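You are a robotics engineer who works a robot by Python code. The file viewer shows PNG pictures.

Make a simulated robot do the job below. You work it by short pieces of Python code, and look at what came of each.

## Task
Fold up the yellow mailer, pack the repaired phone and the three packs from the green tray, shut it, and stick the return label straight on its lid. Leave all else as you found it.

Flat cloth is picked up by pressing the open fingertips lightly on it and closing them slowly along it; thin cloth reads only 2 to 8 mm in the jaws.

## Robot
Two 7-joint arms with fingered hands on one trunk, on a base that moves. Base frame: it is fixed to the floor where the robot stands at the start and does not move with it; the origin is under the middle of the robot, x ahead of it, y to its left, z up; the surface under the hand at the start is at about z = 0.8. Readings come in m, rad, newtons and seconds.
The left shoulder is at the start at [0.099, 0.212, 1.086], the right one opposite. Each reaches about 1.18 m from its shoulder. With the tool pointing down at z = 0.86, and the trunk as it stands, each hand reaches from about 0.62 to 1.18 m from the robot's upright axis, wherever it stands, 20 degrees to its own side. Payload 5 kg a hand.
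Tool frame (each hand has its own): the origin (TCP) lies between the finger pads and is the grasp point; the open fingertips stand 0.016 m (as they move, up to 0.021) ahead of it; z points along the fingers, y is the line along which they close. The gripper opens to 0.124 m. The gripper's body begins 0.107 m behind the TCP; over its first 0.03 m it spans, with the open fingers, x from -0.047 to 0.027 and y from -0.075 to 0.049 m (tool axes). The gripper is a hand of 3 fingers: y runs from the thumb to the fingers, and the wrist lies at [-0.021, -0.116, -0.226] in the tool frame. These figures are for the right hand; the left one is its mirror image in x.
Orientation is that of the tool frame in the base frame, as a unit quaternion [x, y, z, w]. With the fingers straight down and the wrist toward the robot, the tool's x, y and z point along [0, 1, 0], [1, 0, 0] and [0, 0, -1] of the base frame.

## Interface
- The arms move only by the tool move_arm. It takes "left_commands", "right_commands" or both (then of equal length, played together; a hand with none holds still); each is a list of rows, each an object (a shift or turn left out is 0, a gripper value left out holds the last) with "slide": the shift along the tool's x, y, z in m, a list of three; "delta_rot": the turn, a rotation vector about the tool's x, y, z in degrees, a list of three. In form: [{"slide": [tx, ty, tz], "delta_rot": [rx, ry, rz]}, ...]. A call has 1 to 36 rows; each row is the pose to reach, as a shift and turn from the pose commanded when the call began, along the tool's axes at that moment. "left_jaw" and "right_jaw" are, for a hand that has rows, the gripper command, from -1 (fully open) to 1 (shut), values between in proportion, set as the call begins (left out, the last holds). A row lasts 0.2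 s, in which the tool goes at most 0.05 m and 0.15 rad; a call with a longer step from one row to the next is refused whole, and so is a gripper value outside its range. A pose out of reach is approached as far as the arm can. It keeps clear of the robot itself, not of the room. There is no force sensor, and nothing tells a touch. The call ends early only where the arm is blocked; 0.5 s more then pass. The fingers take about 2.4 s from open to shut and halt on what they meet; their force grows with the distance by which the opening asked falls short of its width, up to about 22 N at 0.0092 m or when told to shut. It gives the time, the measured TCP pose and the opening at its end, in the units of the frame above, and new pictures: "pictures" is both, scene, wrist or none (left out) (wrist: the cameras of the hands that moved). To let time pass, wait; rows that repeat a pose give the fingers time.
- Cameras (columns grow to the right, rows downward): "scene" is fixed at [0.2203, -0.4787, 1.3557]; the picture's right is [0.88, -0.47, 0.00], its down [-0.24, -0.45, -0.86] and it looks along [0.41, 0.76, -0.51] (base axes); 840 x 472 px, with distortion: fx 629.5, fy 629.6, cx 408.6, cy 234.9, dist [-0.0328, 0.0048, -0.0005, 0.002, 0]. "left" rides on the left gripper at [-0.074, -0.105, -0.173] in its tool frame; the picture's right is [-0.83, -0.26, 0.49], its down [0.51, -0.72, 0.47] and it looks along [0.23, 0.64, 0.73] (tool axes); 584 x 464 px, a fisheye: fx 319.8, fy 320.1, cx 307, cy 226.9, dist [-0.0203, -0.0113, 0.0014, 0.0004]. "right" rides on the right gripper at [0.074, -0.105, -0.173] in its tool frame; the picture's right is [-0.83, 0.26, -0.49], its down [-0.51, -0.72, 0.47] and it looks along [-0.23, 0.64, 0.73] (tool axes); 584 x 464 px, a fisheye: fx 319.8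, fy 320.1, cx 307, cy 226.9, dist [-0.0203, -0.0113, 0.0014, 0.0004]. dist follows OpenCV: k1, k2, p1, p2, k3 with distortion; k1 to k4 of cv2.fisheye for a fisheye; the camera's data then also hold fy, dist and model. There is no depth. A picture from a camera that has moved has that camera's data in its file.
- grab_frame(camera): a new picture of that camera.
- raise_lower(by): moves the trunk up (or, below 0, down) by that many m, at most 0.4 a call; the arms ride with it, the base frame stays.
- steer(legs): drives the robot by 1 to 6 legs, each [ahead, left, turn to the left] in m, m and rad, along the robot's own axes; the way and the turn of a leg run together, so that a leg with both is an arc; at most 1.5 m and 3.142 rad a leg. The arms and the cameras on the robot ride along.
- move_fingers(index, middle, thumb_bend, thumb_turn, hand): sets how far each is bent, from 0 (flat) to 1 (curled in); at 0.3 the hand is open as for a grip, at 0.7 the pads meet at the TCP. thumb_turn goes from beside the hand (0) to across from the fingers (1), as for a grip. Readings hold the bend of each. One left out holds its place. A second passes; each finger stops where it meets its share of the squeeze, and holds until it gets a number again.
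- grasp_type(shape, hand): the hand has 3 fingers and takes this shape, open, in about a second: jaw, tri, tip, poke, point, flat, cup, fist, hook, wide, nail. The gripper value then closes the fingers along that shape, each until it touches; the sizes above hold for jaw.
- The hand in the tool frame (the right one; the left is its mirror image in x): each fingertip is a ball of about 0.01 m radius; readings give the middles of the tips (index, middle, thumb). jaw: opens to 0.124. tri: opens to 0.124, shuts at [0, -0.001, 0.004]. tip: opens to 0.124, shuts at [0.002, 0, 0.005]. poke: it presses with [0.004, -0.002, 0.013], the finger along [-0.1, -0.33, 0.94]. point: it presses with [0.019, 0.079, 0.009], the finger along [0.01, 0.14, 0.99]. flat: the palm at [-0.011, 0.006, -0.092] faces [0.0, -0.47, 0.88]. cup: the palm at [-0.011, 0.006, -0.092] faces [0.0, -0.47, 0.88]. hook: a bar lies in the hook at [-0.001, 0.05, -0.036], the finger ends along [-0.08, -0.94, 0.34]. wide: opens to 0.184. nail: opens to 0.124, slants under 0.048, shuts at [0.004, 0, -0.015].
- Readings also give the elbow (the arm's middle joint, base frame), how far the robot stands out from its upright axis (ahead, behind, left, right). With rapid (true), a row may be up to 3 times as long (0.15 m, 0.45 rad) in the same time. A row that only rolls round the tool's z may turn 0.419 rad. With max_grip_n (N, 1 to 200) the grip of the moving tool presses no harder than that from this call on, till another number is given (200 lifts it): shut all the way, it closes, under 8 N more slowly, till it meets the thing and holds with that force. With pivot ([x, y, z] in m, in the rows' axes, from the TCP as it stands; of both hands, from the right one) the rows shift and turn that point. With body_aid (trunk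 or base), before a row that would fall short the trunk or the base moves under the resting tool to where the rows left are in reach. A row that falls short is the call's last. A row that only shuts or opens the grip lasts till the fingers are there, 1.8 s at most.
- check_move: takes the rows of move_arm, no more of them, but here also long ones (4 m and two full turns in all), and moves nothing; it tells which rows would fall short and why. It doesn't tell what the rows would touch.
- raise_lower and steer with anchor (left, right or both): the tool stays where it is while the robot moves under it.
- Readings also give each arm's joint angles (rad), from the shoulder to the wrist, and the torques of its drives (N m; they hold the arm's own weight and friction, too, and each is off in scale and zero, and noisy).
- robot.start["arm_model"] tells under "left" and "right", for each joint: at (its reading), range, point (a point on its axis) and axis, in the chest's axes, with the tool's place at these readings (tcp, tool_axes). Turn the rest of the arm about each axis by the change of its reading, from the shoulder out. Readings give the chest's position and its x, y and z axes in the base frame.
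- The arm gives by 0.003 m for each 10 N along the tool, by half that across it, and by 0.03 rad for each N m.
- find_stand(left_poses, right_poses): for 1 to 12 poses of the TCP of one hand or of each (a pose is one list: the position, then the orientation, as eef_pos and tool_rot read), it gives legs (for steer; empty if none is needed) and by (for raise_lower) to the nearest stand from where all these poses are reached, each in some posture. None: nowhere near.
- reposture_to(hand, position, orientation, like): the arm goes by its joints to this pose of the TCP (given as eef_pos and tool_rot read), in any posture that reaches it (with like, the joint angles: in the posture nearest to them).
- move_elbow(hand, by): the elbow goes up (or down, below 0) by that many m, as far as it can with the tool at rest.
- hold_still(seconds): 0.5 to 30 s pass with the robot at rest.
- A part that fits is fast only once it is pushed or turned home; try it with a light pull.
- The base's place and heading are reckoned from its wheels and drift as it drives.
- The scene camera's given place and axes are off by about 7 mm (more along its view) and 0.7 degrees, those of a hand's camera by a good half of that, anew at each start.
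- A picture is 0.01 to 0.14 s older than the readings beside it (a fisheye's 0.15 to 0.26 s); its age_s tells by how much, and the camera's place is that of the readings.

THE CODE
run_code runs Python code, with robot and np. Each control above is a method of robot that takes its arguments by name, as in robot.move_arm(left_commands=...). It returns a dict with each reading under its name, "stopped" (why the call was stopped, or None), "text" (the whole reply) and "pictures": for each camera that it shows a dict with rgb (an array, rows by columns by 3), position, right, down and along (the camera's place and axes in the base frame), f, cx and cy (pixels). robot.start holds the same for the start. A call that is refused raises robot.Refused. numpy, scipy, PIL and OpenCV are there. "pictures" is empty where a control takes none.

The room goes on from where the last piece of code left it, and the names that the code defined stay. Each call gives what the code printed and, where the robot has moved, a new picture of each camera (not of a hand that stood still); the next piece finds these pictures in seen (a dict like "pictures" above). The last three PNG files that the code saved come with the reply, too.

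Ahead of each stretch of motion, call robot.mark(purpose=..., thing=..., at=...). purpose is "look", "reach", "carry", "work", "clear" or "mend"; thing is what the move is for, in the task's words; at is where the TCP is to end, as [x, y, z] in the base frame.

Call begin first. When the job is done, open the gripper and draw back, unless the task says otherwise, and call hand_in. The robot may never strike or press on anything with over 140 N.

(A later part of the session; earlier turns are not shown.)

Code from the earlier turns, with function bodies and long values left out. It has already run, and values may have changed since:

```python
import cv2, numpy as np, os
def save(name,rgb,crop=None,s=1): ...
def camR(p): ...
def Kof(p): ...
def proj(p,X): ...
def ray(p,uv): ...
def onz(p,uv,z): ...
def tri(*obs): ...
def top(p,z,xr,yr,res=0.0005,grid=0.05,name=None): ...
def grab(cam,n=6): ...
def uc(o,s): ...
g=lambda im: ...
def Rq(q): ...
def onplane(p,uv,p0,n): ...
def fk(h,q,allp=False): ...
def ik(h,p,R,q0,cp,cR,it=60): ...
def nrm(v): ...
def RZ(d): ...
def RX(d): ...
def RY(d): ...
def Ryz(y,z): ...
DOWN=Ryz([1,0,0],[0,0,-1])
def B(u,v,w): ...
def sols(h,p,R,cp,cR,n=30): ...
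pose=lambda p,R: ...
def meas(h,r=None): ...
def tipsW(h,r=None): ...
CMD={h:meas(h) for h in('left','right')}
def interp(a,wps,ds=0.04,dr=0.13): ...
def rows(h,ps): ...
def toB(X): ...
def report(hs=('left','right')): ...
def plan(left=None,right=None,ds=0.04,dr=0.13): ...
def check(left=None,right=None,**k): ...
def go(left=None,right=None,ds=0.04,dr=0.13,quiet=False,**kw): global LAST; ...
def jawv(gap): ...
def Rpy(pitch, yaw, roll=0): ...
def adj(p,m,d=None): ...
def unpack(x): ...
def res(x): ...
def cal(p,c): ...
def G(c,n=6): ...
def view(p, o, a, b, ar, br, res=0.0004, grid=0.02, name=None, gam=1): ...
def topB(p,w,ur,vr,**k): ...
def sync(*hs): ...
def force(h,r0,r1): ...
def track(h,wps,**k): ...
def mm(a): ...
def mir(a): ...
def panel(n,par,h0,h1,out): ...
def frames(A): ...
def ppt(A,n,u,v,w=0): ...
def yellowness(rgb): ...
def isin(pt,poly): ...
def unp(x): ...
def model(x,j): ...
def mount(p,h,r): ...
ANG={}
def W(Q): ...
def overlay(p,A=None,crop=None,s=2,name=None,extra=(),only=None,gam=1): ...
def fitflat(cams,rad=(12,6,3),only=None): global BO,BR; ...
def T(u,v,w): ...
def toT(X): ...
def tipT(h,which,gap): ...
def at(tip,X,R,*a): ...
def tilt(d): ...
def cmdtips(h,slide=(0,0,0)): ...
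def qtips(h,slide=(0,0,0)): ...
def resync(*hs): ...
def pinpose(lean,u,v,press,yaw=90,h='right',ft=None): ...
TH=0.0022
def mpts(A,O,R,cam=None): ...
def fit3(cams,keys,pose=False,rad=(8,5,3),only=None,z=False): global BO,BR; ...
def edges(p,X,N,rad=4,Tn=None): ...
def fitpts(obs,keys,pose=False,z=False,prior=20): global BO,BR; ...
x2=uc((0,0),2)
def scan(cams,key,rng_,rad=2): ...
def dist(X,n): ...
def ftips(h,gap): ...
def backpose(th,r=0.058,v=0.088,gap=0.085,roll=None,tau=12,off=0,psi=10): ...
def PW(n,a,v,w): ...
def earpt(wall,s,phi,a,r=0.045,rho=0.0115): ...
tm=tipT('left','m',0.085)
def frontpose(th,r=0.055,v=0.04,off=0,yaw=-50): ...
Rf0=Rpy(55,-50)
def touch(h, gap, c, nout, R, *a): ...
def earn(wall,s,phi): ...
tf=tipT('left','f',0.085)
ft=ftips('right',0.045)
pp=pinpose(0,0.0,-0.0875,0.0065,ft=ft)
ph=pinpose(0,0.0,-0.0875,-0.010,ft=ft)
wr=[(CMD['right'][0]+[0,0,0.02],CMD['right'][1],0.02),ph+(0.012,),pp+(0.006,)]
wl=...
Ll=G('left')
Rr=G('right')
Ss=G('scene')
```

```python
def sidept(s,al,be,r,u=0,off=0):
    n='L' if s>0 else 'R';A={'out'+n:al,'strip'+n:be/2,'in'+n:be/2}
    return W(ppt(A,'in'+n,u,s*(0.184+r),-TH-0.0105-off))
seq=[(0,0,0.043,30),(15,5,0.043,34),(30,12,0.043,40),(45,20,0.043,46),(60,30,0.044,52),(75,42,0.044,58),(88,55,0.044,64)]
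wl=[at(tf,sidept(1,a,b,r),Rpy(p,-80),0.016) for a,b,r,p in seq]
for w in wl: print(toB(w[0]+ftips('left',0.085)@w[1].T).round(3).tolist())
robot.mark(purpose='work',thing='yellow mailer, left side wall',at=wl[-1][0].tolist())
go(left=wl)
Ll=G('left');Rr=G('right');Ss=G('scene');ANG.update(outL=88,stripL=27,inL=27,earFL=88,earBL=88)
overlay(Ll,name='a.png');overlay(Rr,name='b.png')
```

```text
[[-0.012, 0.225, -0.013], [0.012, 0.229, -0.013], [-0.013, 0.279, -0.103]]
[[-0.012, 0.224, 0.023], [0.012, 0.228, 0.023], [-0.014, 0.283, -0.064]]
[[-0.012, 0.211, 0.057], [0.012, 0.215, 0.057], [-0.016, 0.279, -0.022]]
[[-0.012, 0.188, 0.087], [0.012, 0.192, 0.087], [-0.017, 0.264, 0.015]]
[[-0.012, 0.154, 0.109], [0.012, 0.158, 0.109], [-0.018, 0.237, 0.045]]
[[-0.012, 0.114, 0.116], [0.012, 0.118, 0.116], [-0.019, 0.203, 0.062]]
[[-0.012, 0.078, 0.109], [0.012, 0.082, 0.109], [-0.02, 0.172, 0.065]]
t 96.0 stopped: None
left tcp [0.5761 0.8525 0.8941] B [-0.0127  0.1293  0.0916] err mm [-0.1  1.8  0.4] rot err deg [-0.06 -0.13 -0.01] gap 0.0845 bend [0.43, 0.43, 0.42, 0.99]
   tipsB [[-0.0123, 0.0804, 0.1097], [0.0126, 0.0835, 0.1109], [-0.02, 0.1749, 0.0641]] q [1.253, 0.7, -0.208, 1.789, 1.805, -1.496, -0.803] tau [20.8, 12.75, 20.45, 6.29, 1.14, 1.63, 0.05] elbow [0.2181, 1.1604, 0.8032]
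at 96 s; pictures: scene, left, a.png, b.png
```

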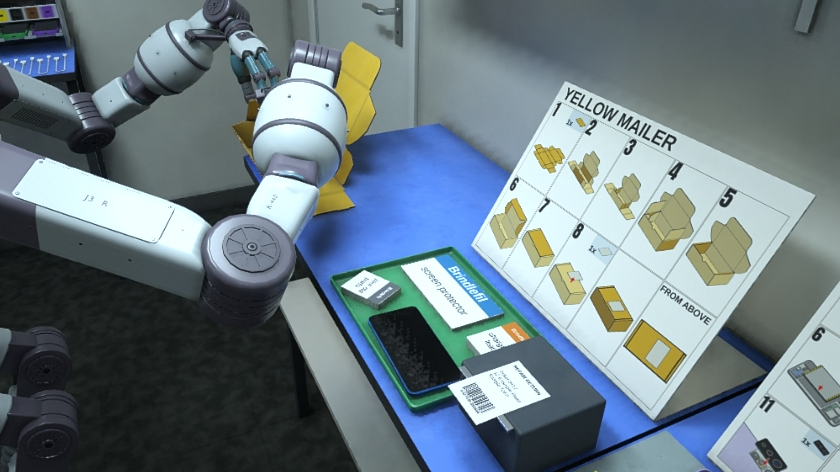

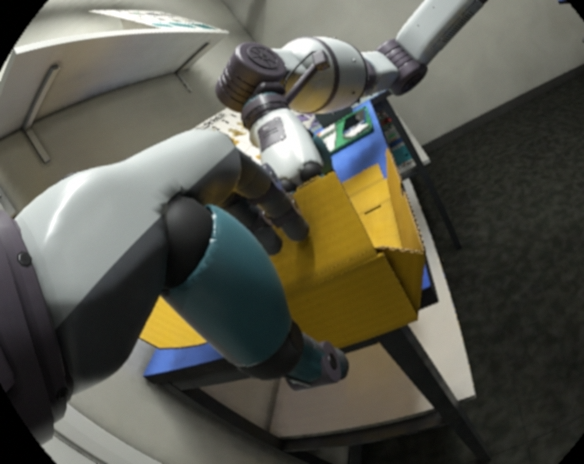

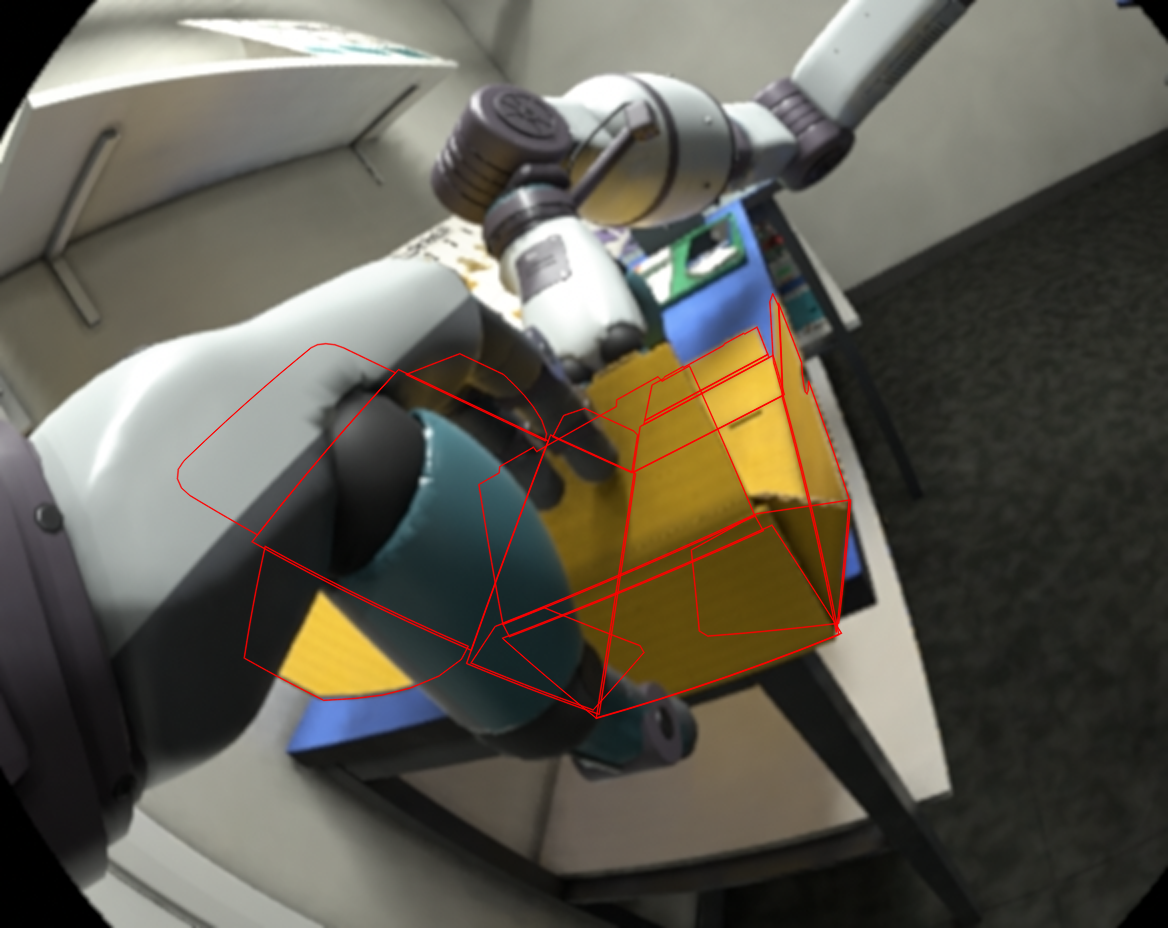

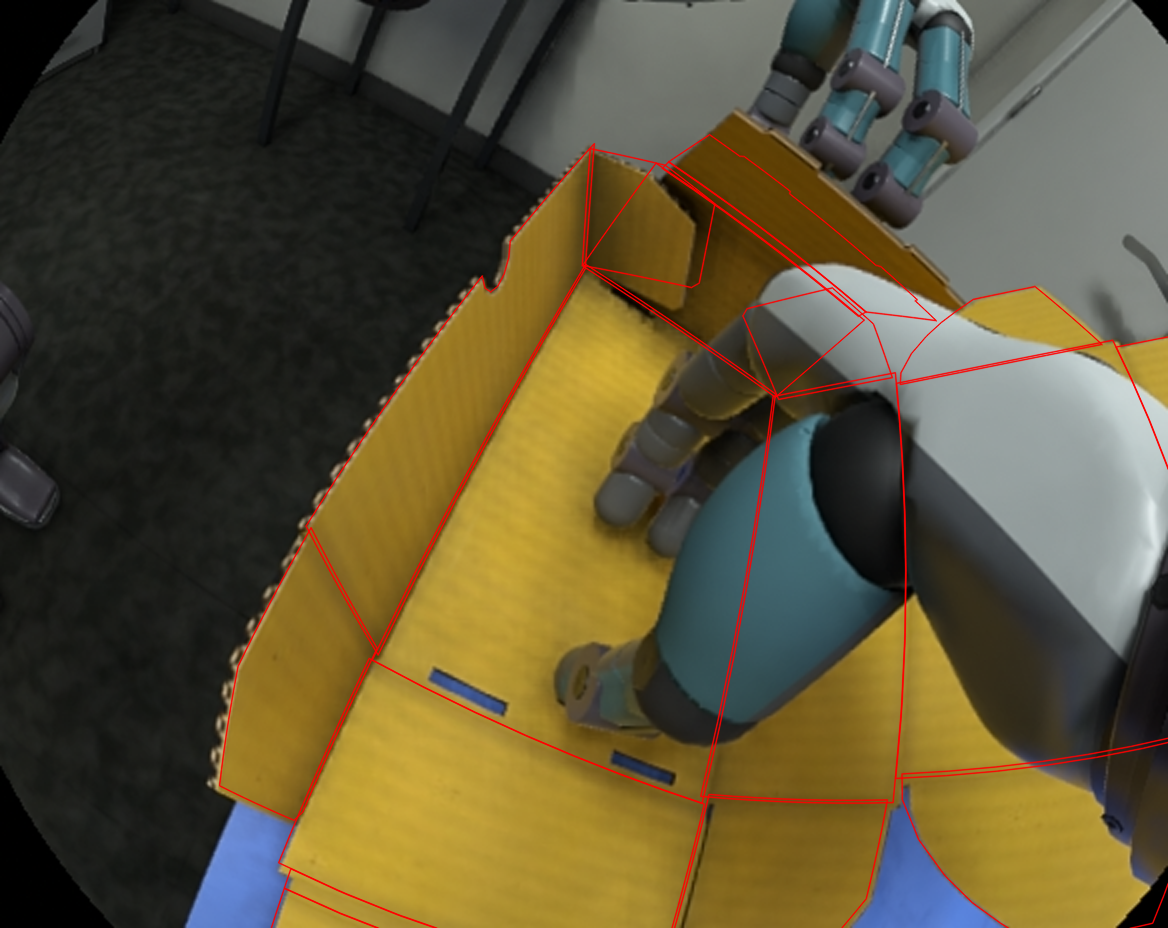

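```python
ANG.update(outL=92,stripL=20,inL=20,earFL=105)
fitpts([(Ll,'inL',-55.7,249.8,x2(672,342)),(Ll,'outL',-62.5,177.5,x2(768,503)),(Ll,'outL',-62.5,108.5,x2(836,632)),(Ll,'front',-130,106,x2(849,503)),(Rr,'inL',-55.7,249.8,x2(738,112)),(Rr,'front',-130,106,x2(594,150)),(Rr,'earFL',-112,163.3,x2(694,226)),(Rr,'earFL',-66,162,x2(682,308)),(Rr,'earFL',-126,139,x2(655,180)),(Rr,'base',-63,-107,x2(374,661)),(Rr,'base',63,-107,x2(712,805)),(Rr,'base',-45,-104.5,x2(429,680))],['outL','stripL','inL','earFL','front'],pose=True,prior=10)
overlay(Ll,name='a.png',crop=(230,120,470,380),s=4,gam=0.6);overlay(Rr,name='b.png',crop=(250,30,500,220),s=5,gam=0.6)
print(dist(tipsW('left'),'inL'))
```

```text
fit {'outL': 99.1, 'stripL': 12.0, 'inL': 14.4, 'earFL': 111.4, 'front': 63.3} BO [0.5842 0.7214 0.8025] yaw -2.81 err [2.2 1.8 0.4 2.7 1.6 2.1 2.2 1.5 2.1 0.4 1.1 0.8]
[[-14.2 221.7 -11.3]
 [ 10.7 220.9 -14.6]
 [-21.8 129.7 -61.8]]
at 96 s; pictures: a.png, b.png
```

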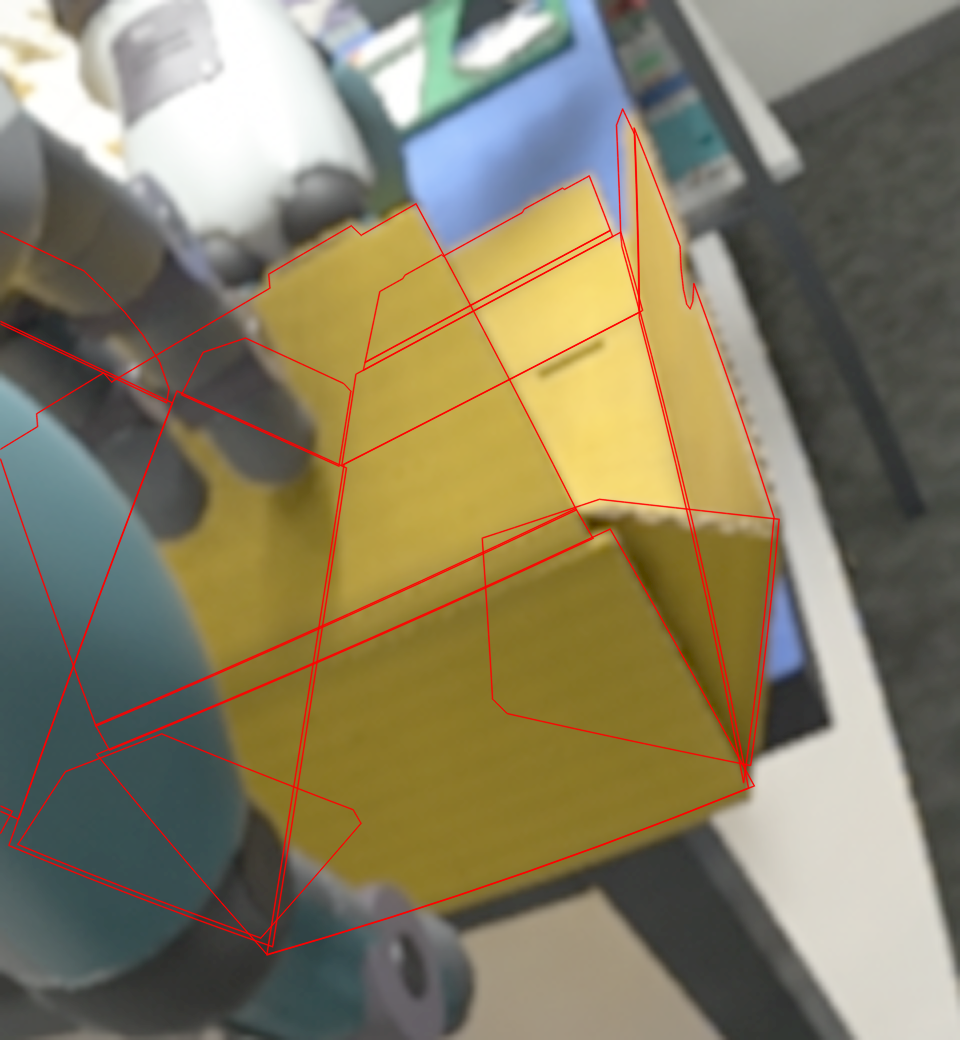

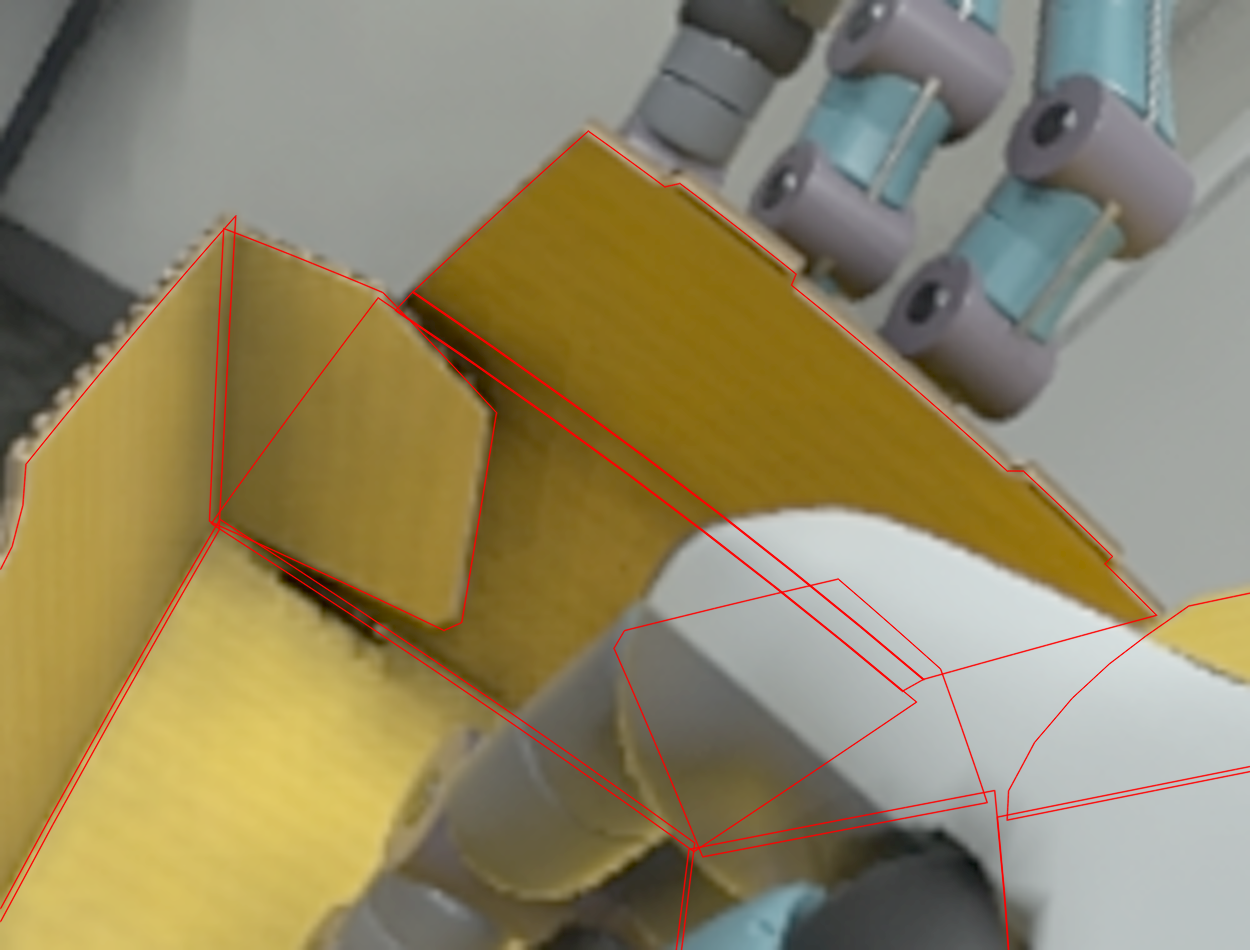

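```python
BO=np.array([0.5832,0.7220,0.8025]);BR=RZ(-2.85)
tf=tipT('left','f',0.052)
seq=[(90,62,0.047,66,-82,0.007),(90,76,0.05,70,-84,0.008),(90,90,0.05,73,-86,0.008)]
wl=[at(tf,sidept(1,a,b,r),Rpy(p,y),d) for a,b,r,p,y,d in seq]
for w in wl: print(toB(w[0]+ftips('left',0.052)@w[1].T).round(3).tolist())
go(left=wl,left_jaw=jawv(0.052))
Ll=G('left');Rr=G('right');Ss=G('scene');ANG.update(outL=90,stripL=45,inL=45,earFL=98)
overlay(Ll,name='a.png',crop=(230,120,470,380),s=4,gam=0.6);overlay(Rr,name='b.png',crop=(250,30,500,220),s=5,gam=0.6)
```

```text
[[-0.012, 0.067, 0.106], [0.012, 0.071, 0.106], [-0.013, 0.134, 0.078]]
[[-0.012, 0.057, 0.096], [0.012, 0.06, 0.096], [-0.011, 0.126, 0.073]]
[[-0.012, 0.053, 0.084], [0.012, 0.055, 0.084], [-0.009, 0.122, 0.064]]
t 98.1 stopped: None
left tcp [0.5818 0.8104 0.8823] B [-0.0058  0.0882  0.0798] err mm [ 0.6 -0.8  1.3] rot err deg [-0.25 -0.03  0.24] gap 0.0532 bend [0.51, 0.54, 0.53, 1.0]
   tipsB [[-0.0121, 0.0479, 0.0861], [0.013, 0.0558, 0.086], [-0.0086, 0.1221, 0.0648]] q [1.375, 0.653, -0.36, 1.77, 1.717, -1.581, -0.778] tau [21.5, 11.39, 21.33, 5.63, 0.73, 0.61, 0.0] elbow [0.2626, 1.142, 0.8212]
at 98 s; pictures: scene, left, a.png, b.png
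```

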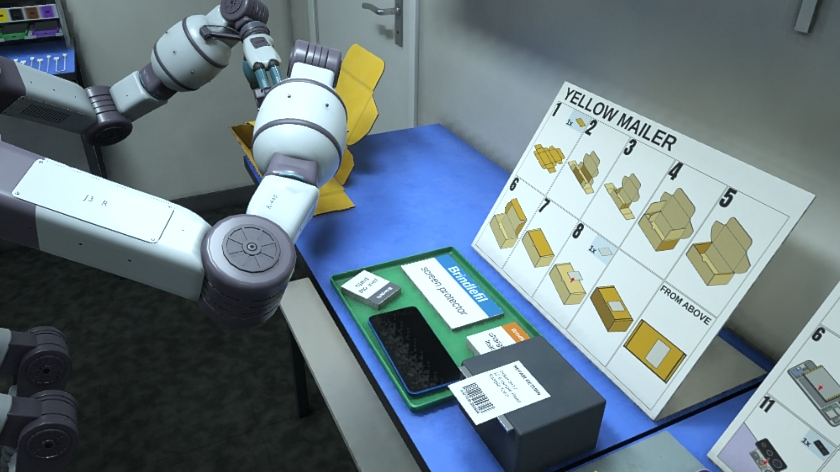

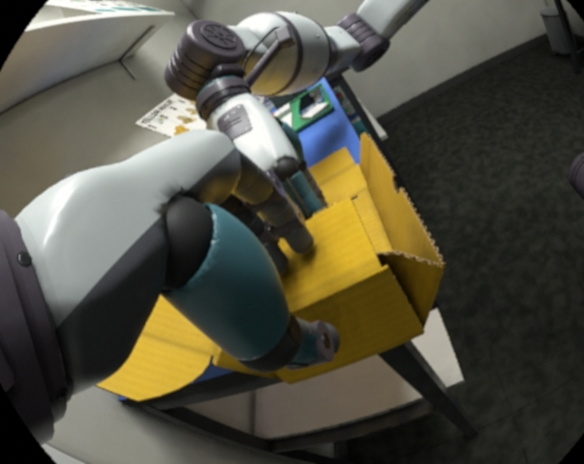

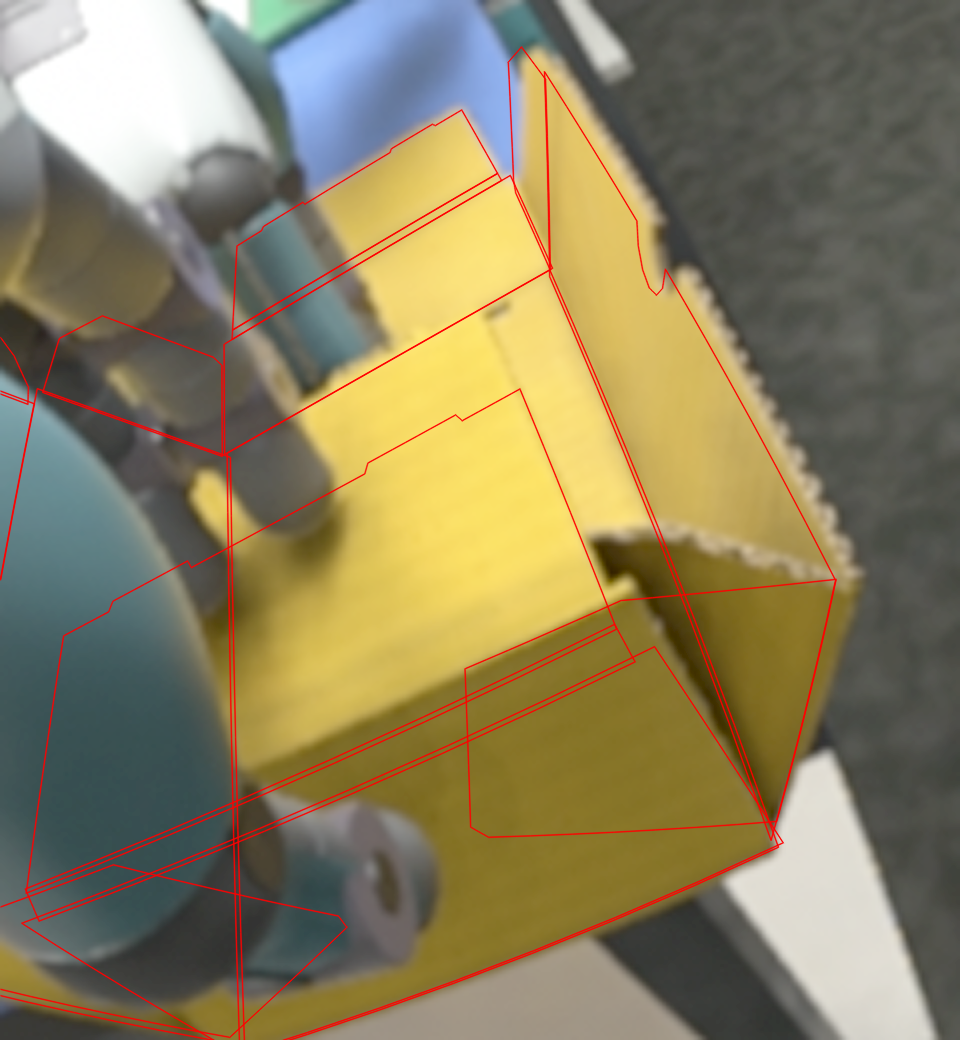

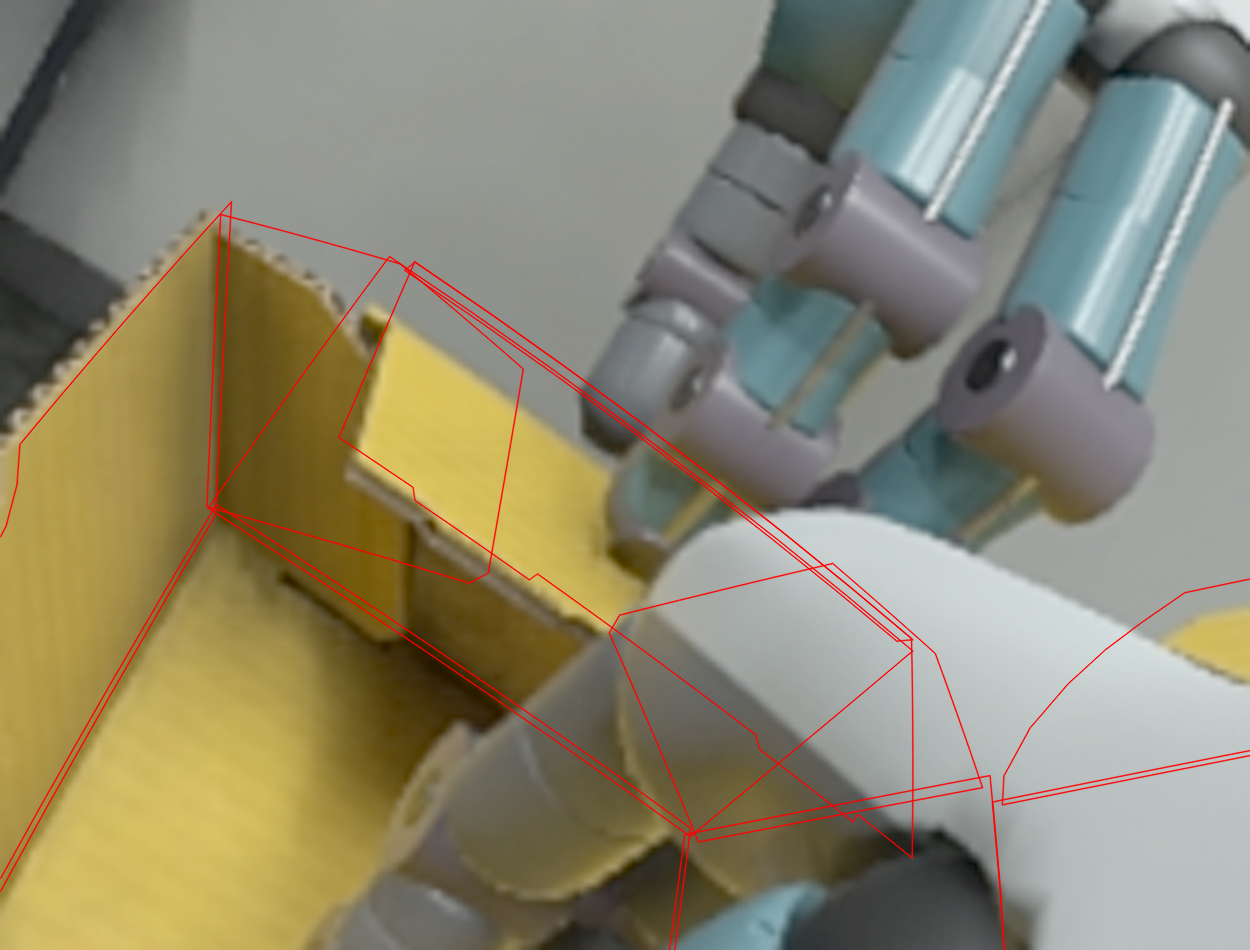

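```python
wl=[at(tf,sidept(1,93,76,0.045),Rpy(68,-86),0.006),at(tf,sidept(1,85,76,0.045),Rpy(62,-86),0.006)]
for w in wl: print(toB(w[0]+ftips('left',0.052)@w[1].T).round(3).tolist())
robot.mark(purpose='mend',thing='yellow mailer, left side wall',at=wl[-1][0].tolist())
go(left=wl)
Ll=G('left');Rr=G('right');Ss=G('scene');ANG.update(outL=86,stripL=38,inL=38,earFL=90,front=61)
overlay(Ll,name='a.png',crop=(230,120,470,380),s=4,gam=0.6);overlay(Rr,name='b.png',crop=(250,30,500,220),s=5,gam=0.6)
```

```text
[[-0.012, 0.058, 0.093], [0.012, 0.06, 0.093], [-0.009, 0.125, 0.067]]
[[-0.012, 0.071, 0.099], [0.012, 0.073, 0.099], [-0.008, 0.135, 0.066]]
t 99.6 stopped: None
left tcp [0.5836 0.8282 0.8902] B [-0.0049  0.1061  0.0877] err mm [1.5 0.5 1.2] rot err deg [-0.38 -0.06  0.05] gap 0.0512 bend [0.54, 0.53, 0.53, 1.0]
   tipsB [[-0.0112, 0.0722, 0.1005], [0.0131, 0.0726, 0.1011], [-0.0073, 0.1365, 0.0665]] q [1.29, 0.651, -0.251, 1.724, 1.852, -1.532, -0.878] tau [21.43, 12.48, 19.33, 5.12, 0.78, 0.91, 0.05] elbow [0.2351, 1.1392, 0.8044]
at 100 s; pictures: scene, left, a.png, b.png
```

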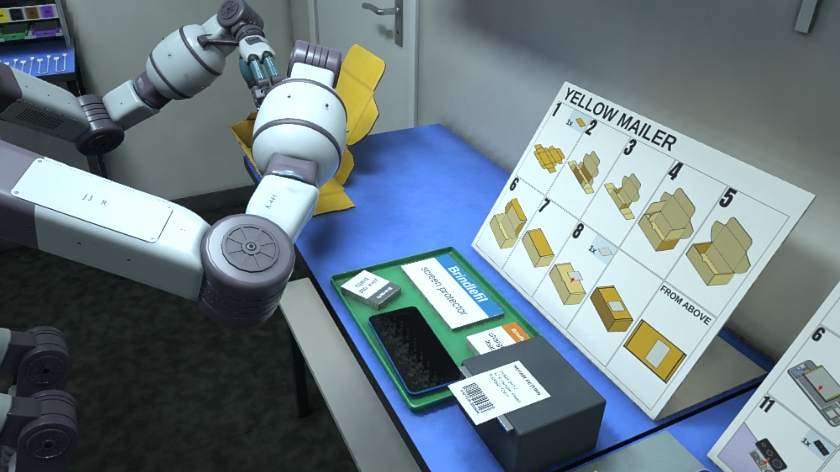

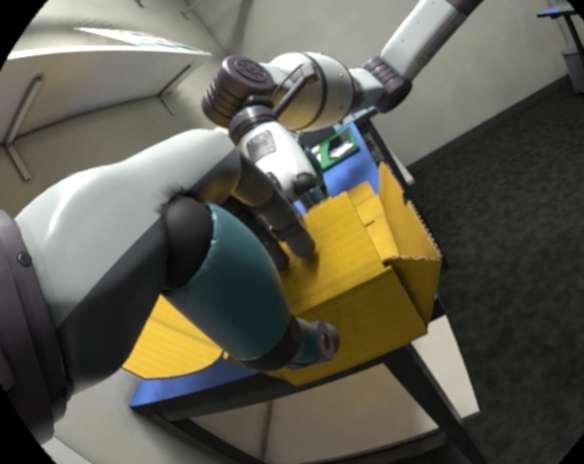

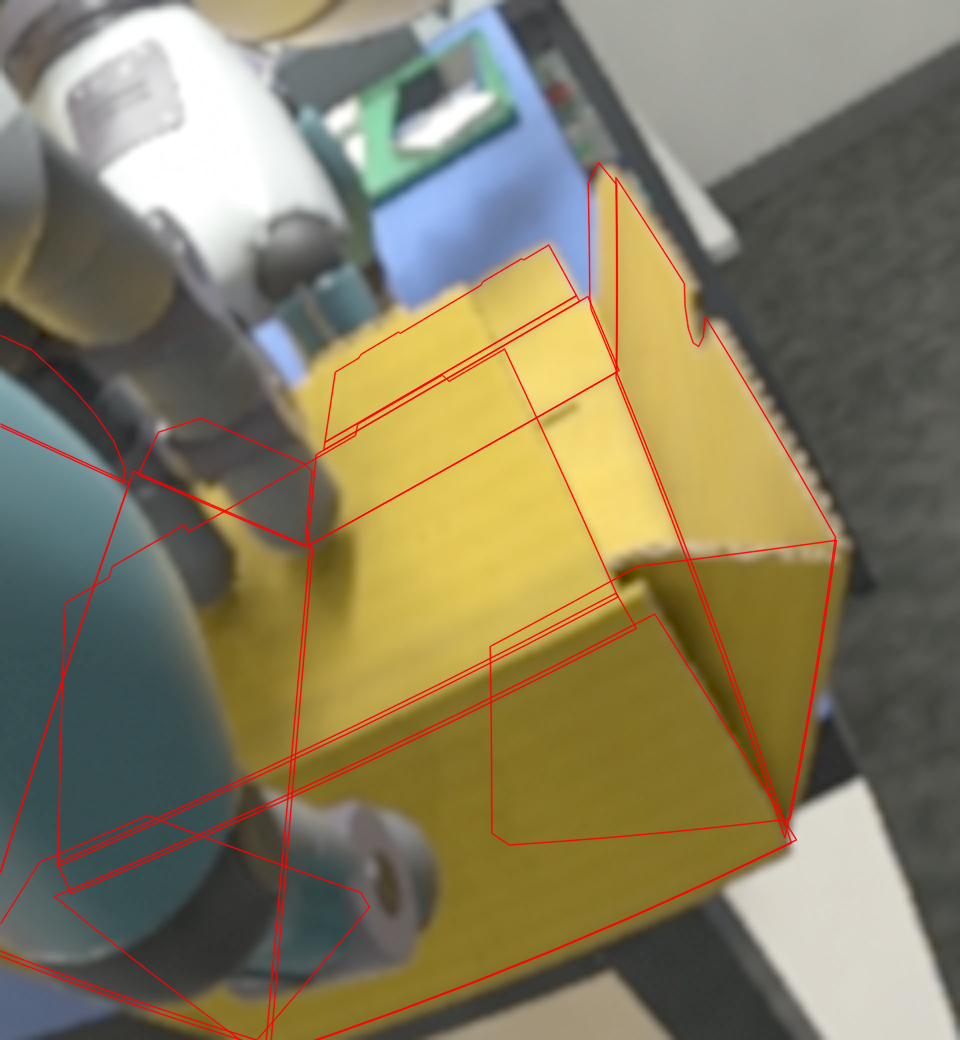

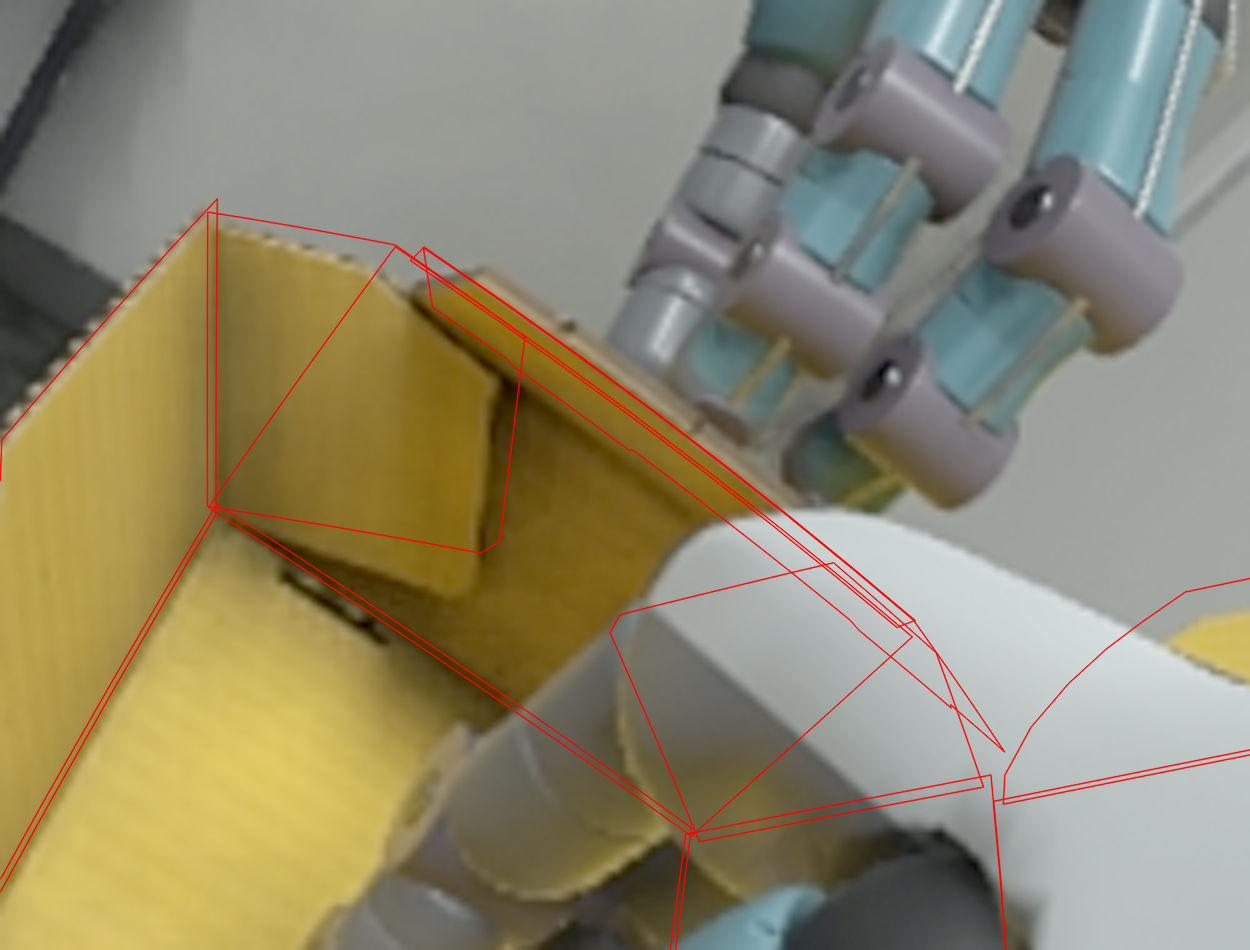

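```python
ca=uc((230,120),4);cb=uc((250,30),5)
fitpts([(Ll,'inL',-55.7,249.8,ca(465,288)),(Ll,'outL',-62.5,177.5,ca(640,590)),(Ll,'outL',-62.5,108.5,ca(788,845)),(Ll,'front',-130,106,ca(843,547)),(Rr,'inL',-55.7,249.8,cb(472,275)),(Rr,'earFL',-112,163.3,cb(497,382)),(Rr,'earFL',-66,162,cb(466,595)),(Rr,'front',-130,106,cb(213,222))],['outL','stripL','inL','earFL','front'],pose=True,prior=6)
print(dist(tipsW('left'),'inL'))
wl=[at(tf,sidept(1,84,74,0.038),Rpy(60,-86),0.005)]
for w in wl: print(toB(w[0]+ftips('left',0.052)@w[1].T).round(3).tolist())
go(left=wl)
Ll=G('left');Rr=G('right');Ss=G('scene');ANG.update(outL=85,stripL=36,inL=36,earFL=88)
overlay(Ll,name='a.png',crop=(230,120,470,380),s=4,gam=0.6);overlay(Rr,name='b.png',crop=(250,30,500,220),s=5,gam=0.6)
```

```text
fit {'outL': 93.8, 'stripL': 32.6, 'inL': 25.6, 'earFL': 107.8, 'front': 59.4} BO [0.5837 0.7212 0.8025] yaw -3.60 err [3.  1.6 0.3 2.  0.7 2.3 0.3 4. ]
[[-12.8 220.9 -12.6]
 [ 11.6 220.6 -13.5]
 [ -9.7 148.2 -12.7]]
[[-0.012, 0.081, 0.098], [0.012, 0.082, 0.098], [-0.008, 0.143, 0.063]]
t 100.5 stopped: None
left tcp [0.585 0.836 0.887] B [-0.0059  0.1147  0.0845] err mm [ 0.4  0.3 -0.2] rot err deg [-0.02 -0.24  0.02] gap 0.0522 bend [0.54, 0.53, 0.53, 1.0]
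   tipsB [[-0.0124, 0.082, 0.0984], [0.012, 0.0815, 0.099], [-0.0082, 0.1444, 0.0624]] q [1.279, 0.648, -0.234, 1.698, 1.88, -1.543, -0.915] tau [22.31, 12.0, 21.46, 4.92, 1.09, 0.88, -0.09] elbow [0.2337, 1.1425, 0.7971]
at 101 s; pictures: scene, left, a.png, b.png
```

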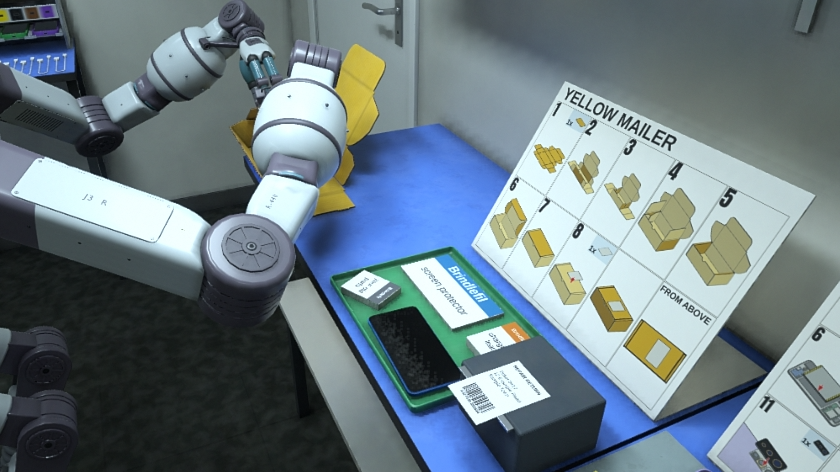

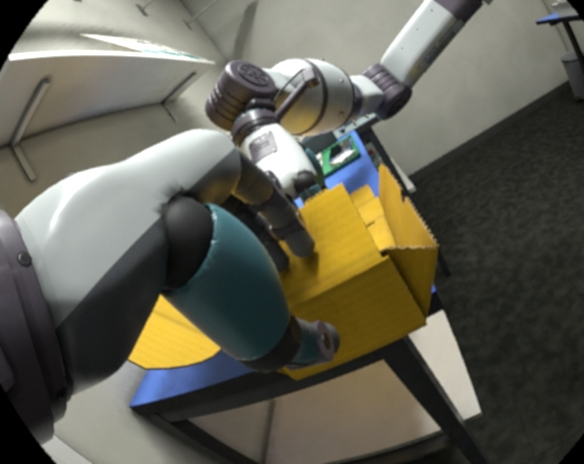

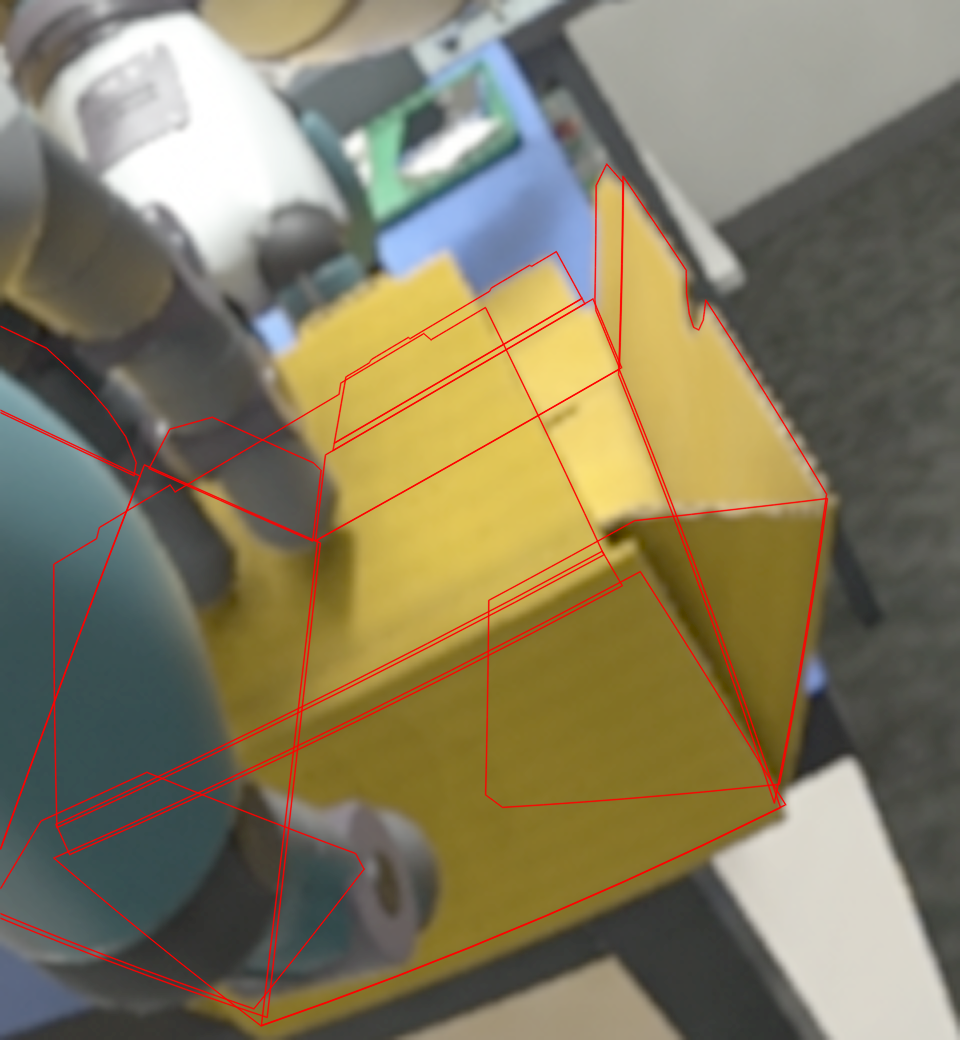

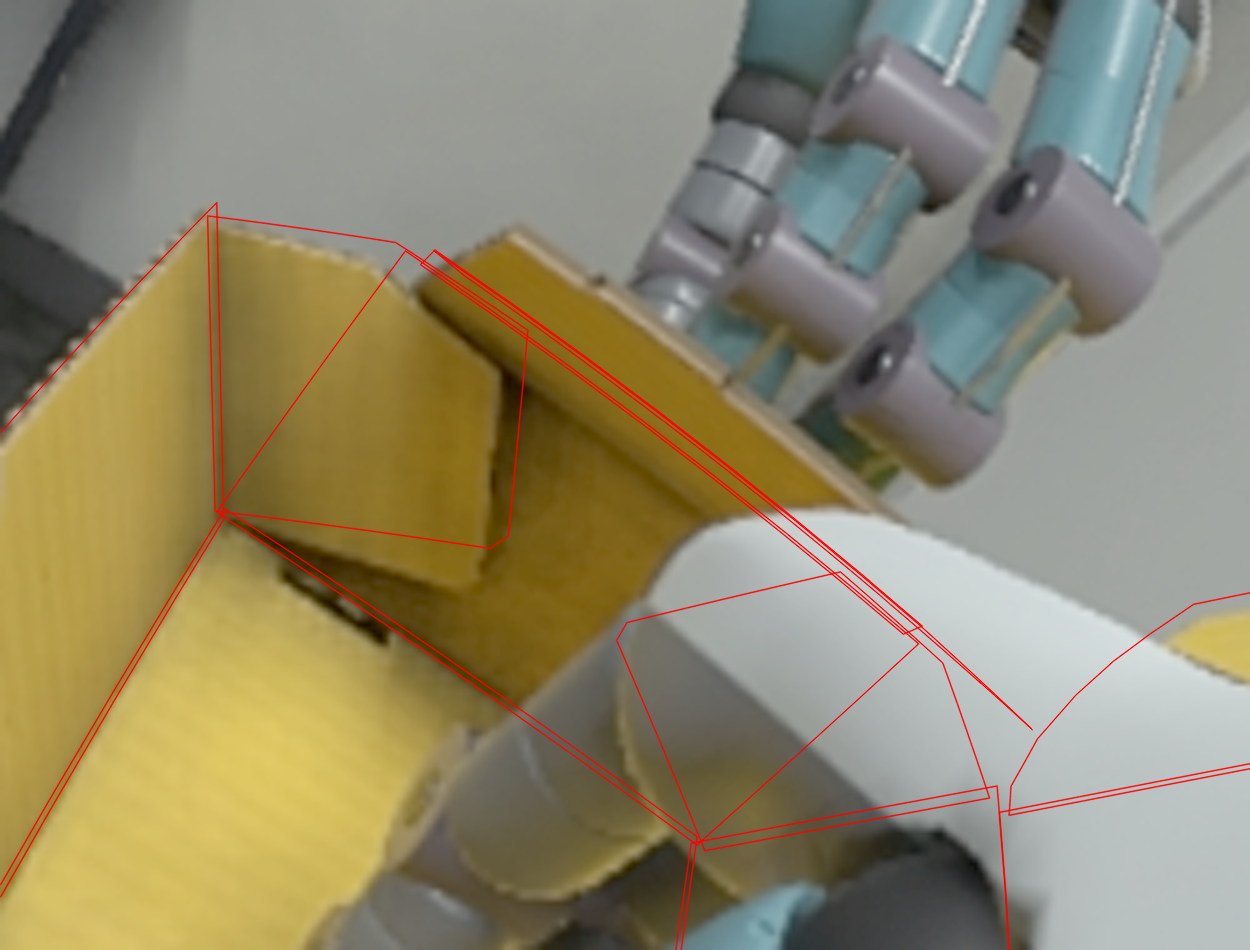

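```python
BO=np.array([0.5832,0.7220,0.8025]);BR=RZ(-2.85)
wl=[at(tf,sidept(1,86,72,0.049),Rpy(52,-86),0.005)]
for w in wl: print(toB(w[0]+ftips('left',0.052)@w[1].T).round(3).tolist())
go(left=wl)
Ll=G('left');Rr=G('right');Ss=G('scene');ANG.update(outL=86,stripL=36,inL=36,earFL=90)
fit3([Ss,Rr],['front','back'],pose=True,rad=(5,3),only=['front','earFR','earBR','outR','inR','wingR','tuck','lid','wingL'])
overlay(Ll,name='a.png',crop=(230,120,470,380),s=4,gam=0.6);overlay(Rr,name='b.png',crop=(250,30,500,220),s=5,gam=0.6)
Rs=BR@Ryz([1,0,0],[0,np.cos(np.radians(30)),-np.sin(np.radians(30))])
wr=[(CMD['right'][0]+[0,0,0.03],CMD['right'][1],0.02),(B(0,-0.15,0.055),BR@RX(20)@RZ(70)@DOWN),(B(0,-0.20,0.035),Rs)]
track('right',wr+[(B(0,-0.09,0.025),Rs)])
```

```text
[[-0.012, 0.068, 0.102], [0.012, 0.07, 0.102], [-0.008, 0.125, 0.059]]
t 102.4 stopped: None
left tcp [0.5832 0.8203 0.8867] B [-0.0049  0.0982  0.0842] err mm [ 1.2 -1.4 -0.2] rot err deg [-0.07  0.19  0.12] gap 0.0514 bend [0.53, 0.53, 0.53, 1.0]
   tipsB [[-0.011, 0.0666, 0.1021], [0.013, 0.0674, 0.1032], [-0.0072, 0.1245, 0.0581]] q [1.215, 0.606, -0.178, 1.698, 1.939, -1.487, -0.941] tau [21.77, 12.79, 19.33, 6.34, 1.2, 1.02, 0.19] elbow [0.2215, 1.1279, 0.7762]
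fit {'front': 60.4, 'back': 57.2} n {'front': 61, 'back': 0} BO [0.5828 0.7211 0.8025] yaw -3.06 res 0.37
right q [ 1.72  0.56 -0.97  1.79  1.51 -1.36 -0.45] err 0.0000 margin 0.65 elbow [0.357 0.208 0.91 ] wrist [0.596 0.547 1.065]
right q [ 1.46  0.84 -0.74  1.95  1.6  -1.05 -0.31] err 0.0000 margin 0.56 elbow [0.244 0.098 0.88 ] wrist [0.545 0.386 1.03 ]
right q [ 1.05  1.02 -0.55  2.13  1.15 -0.62  1.2 ] err 0.0000 margin 0.38 elbow [0.113 0.039 0.855] wrist [0.445 0.322 0.932]
right q [ 1.11  0.76 -0.63  2.14  0.84 -0.79  1.37] err 0.0000 margin 0.37 elbow [0.168 0.121 0.782] wrist [0.451 0.432 0.922]
at 102 s; pictures: scene, left, a.png, b.png
```

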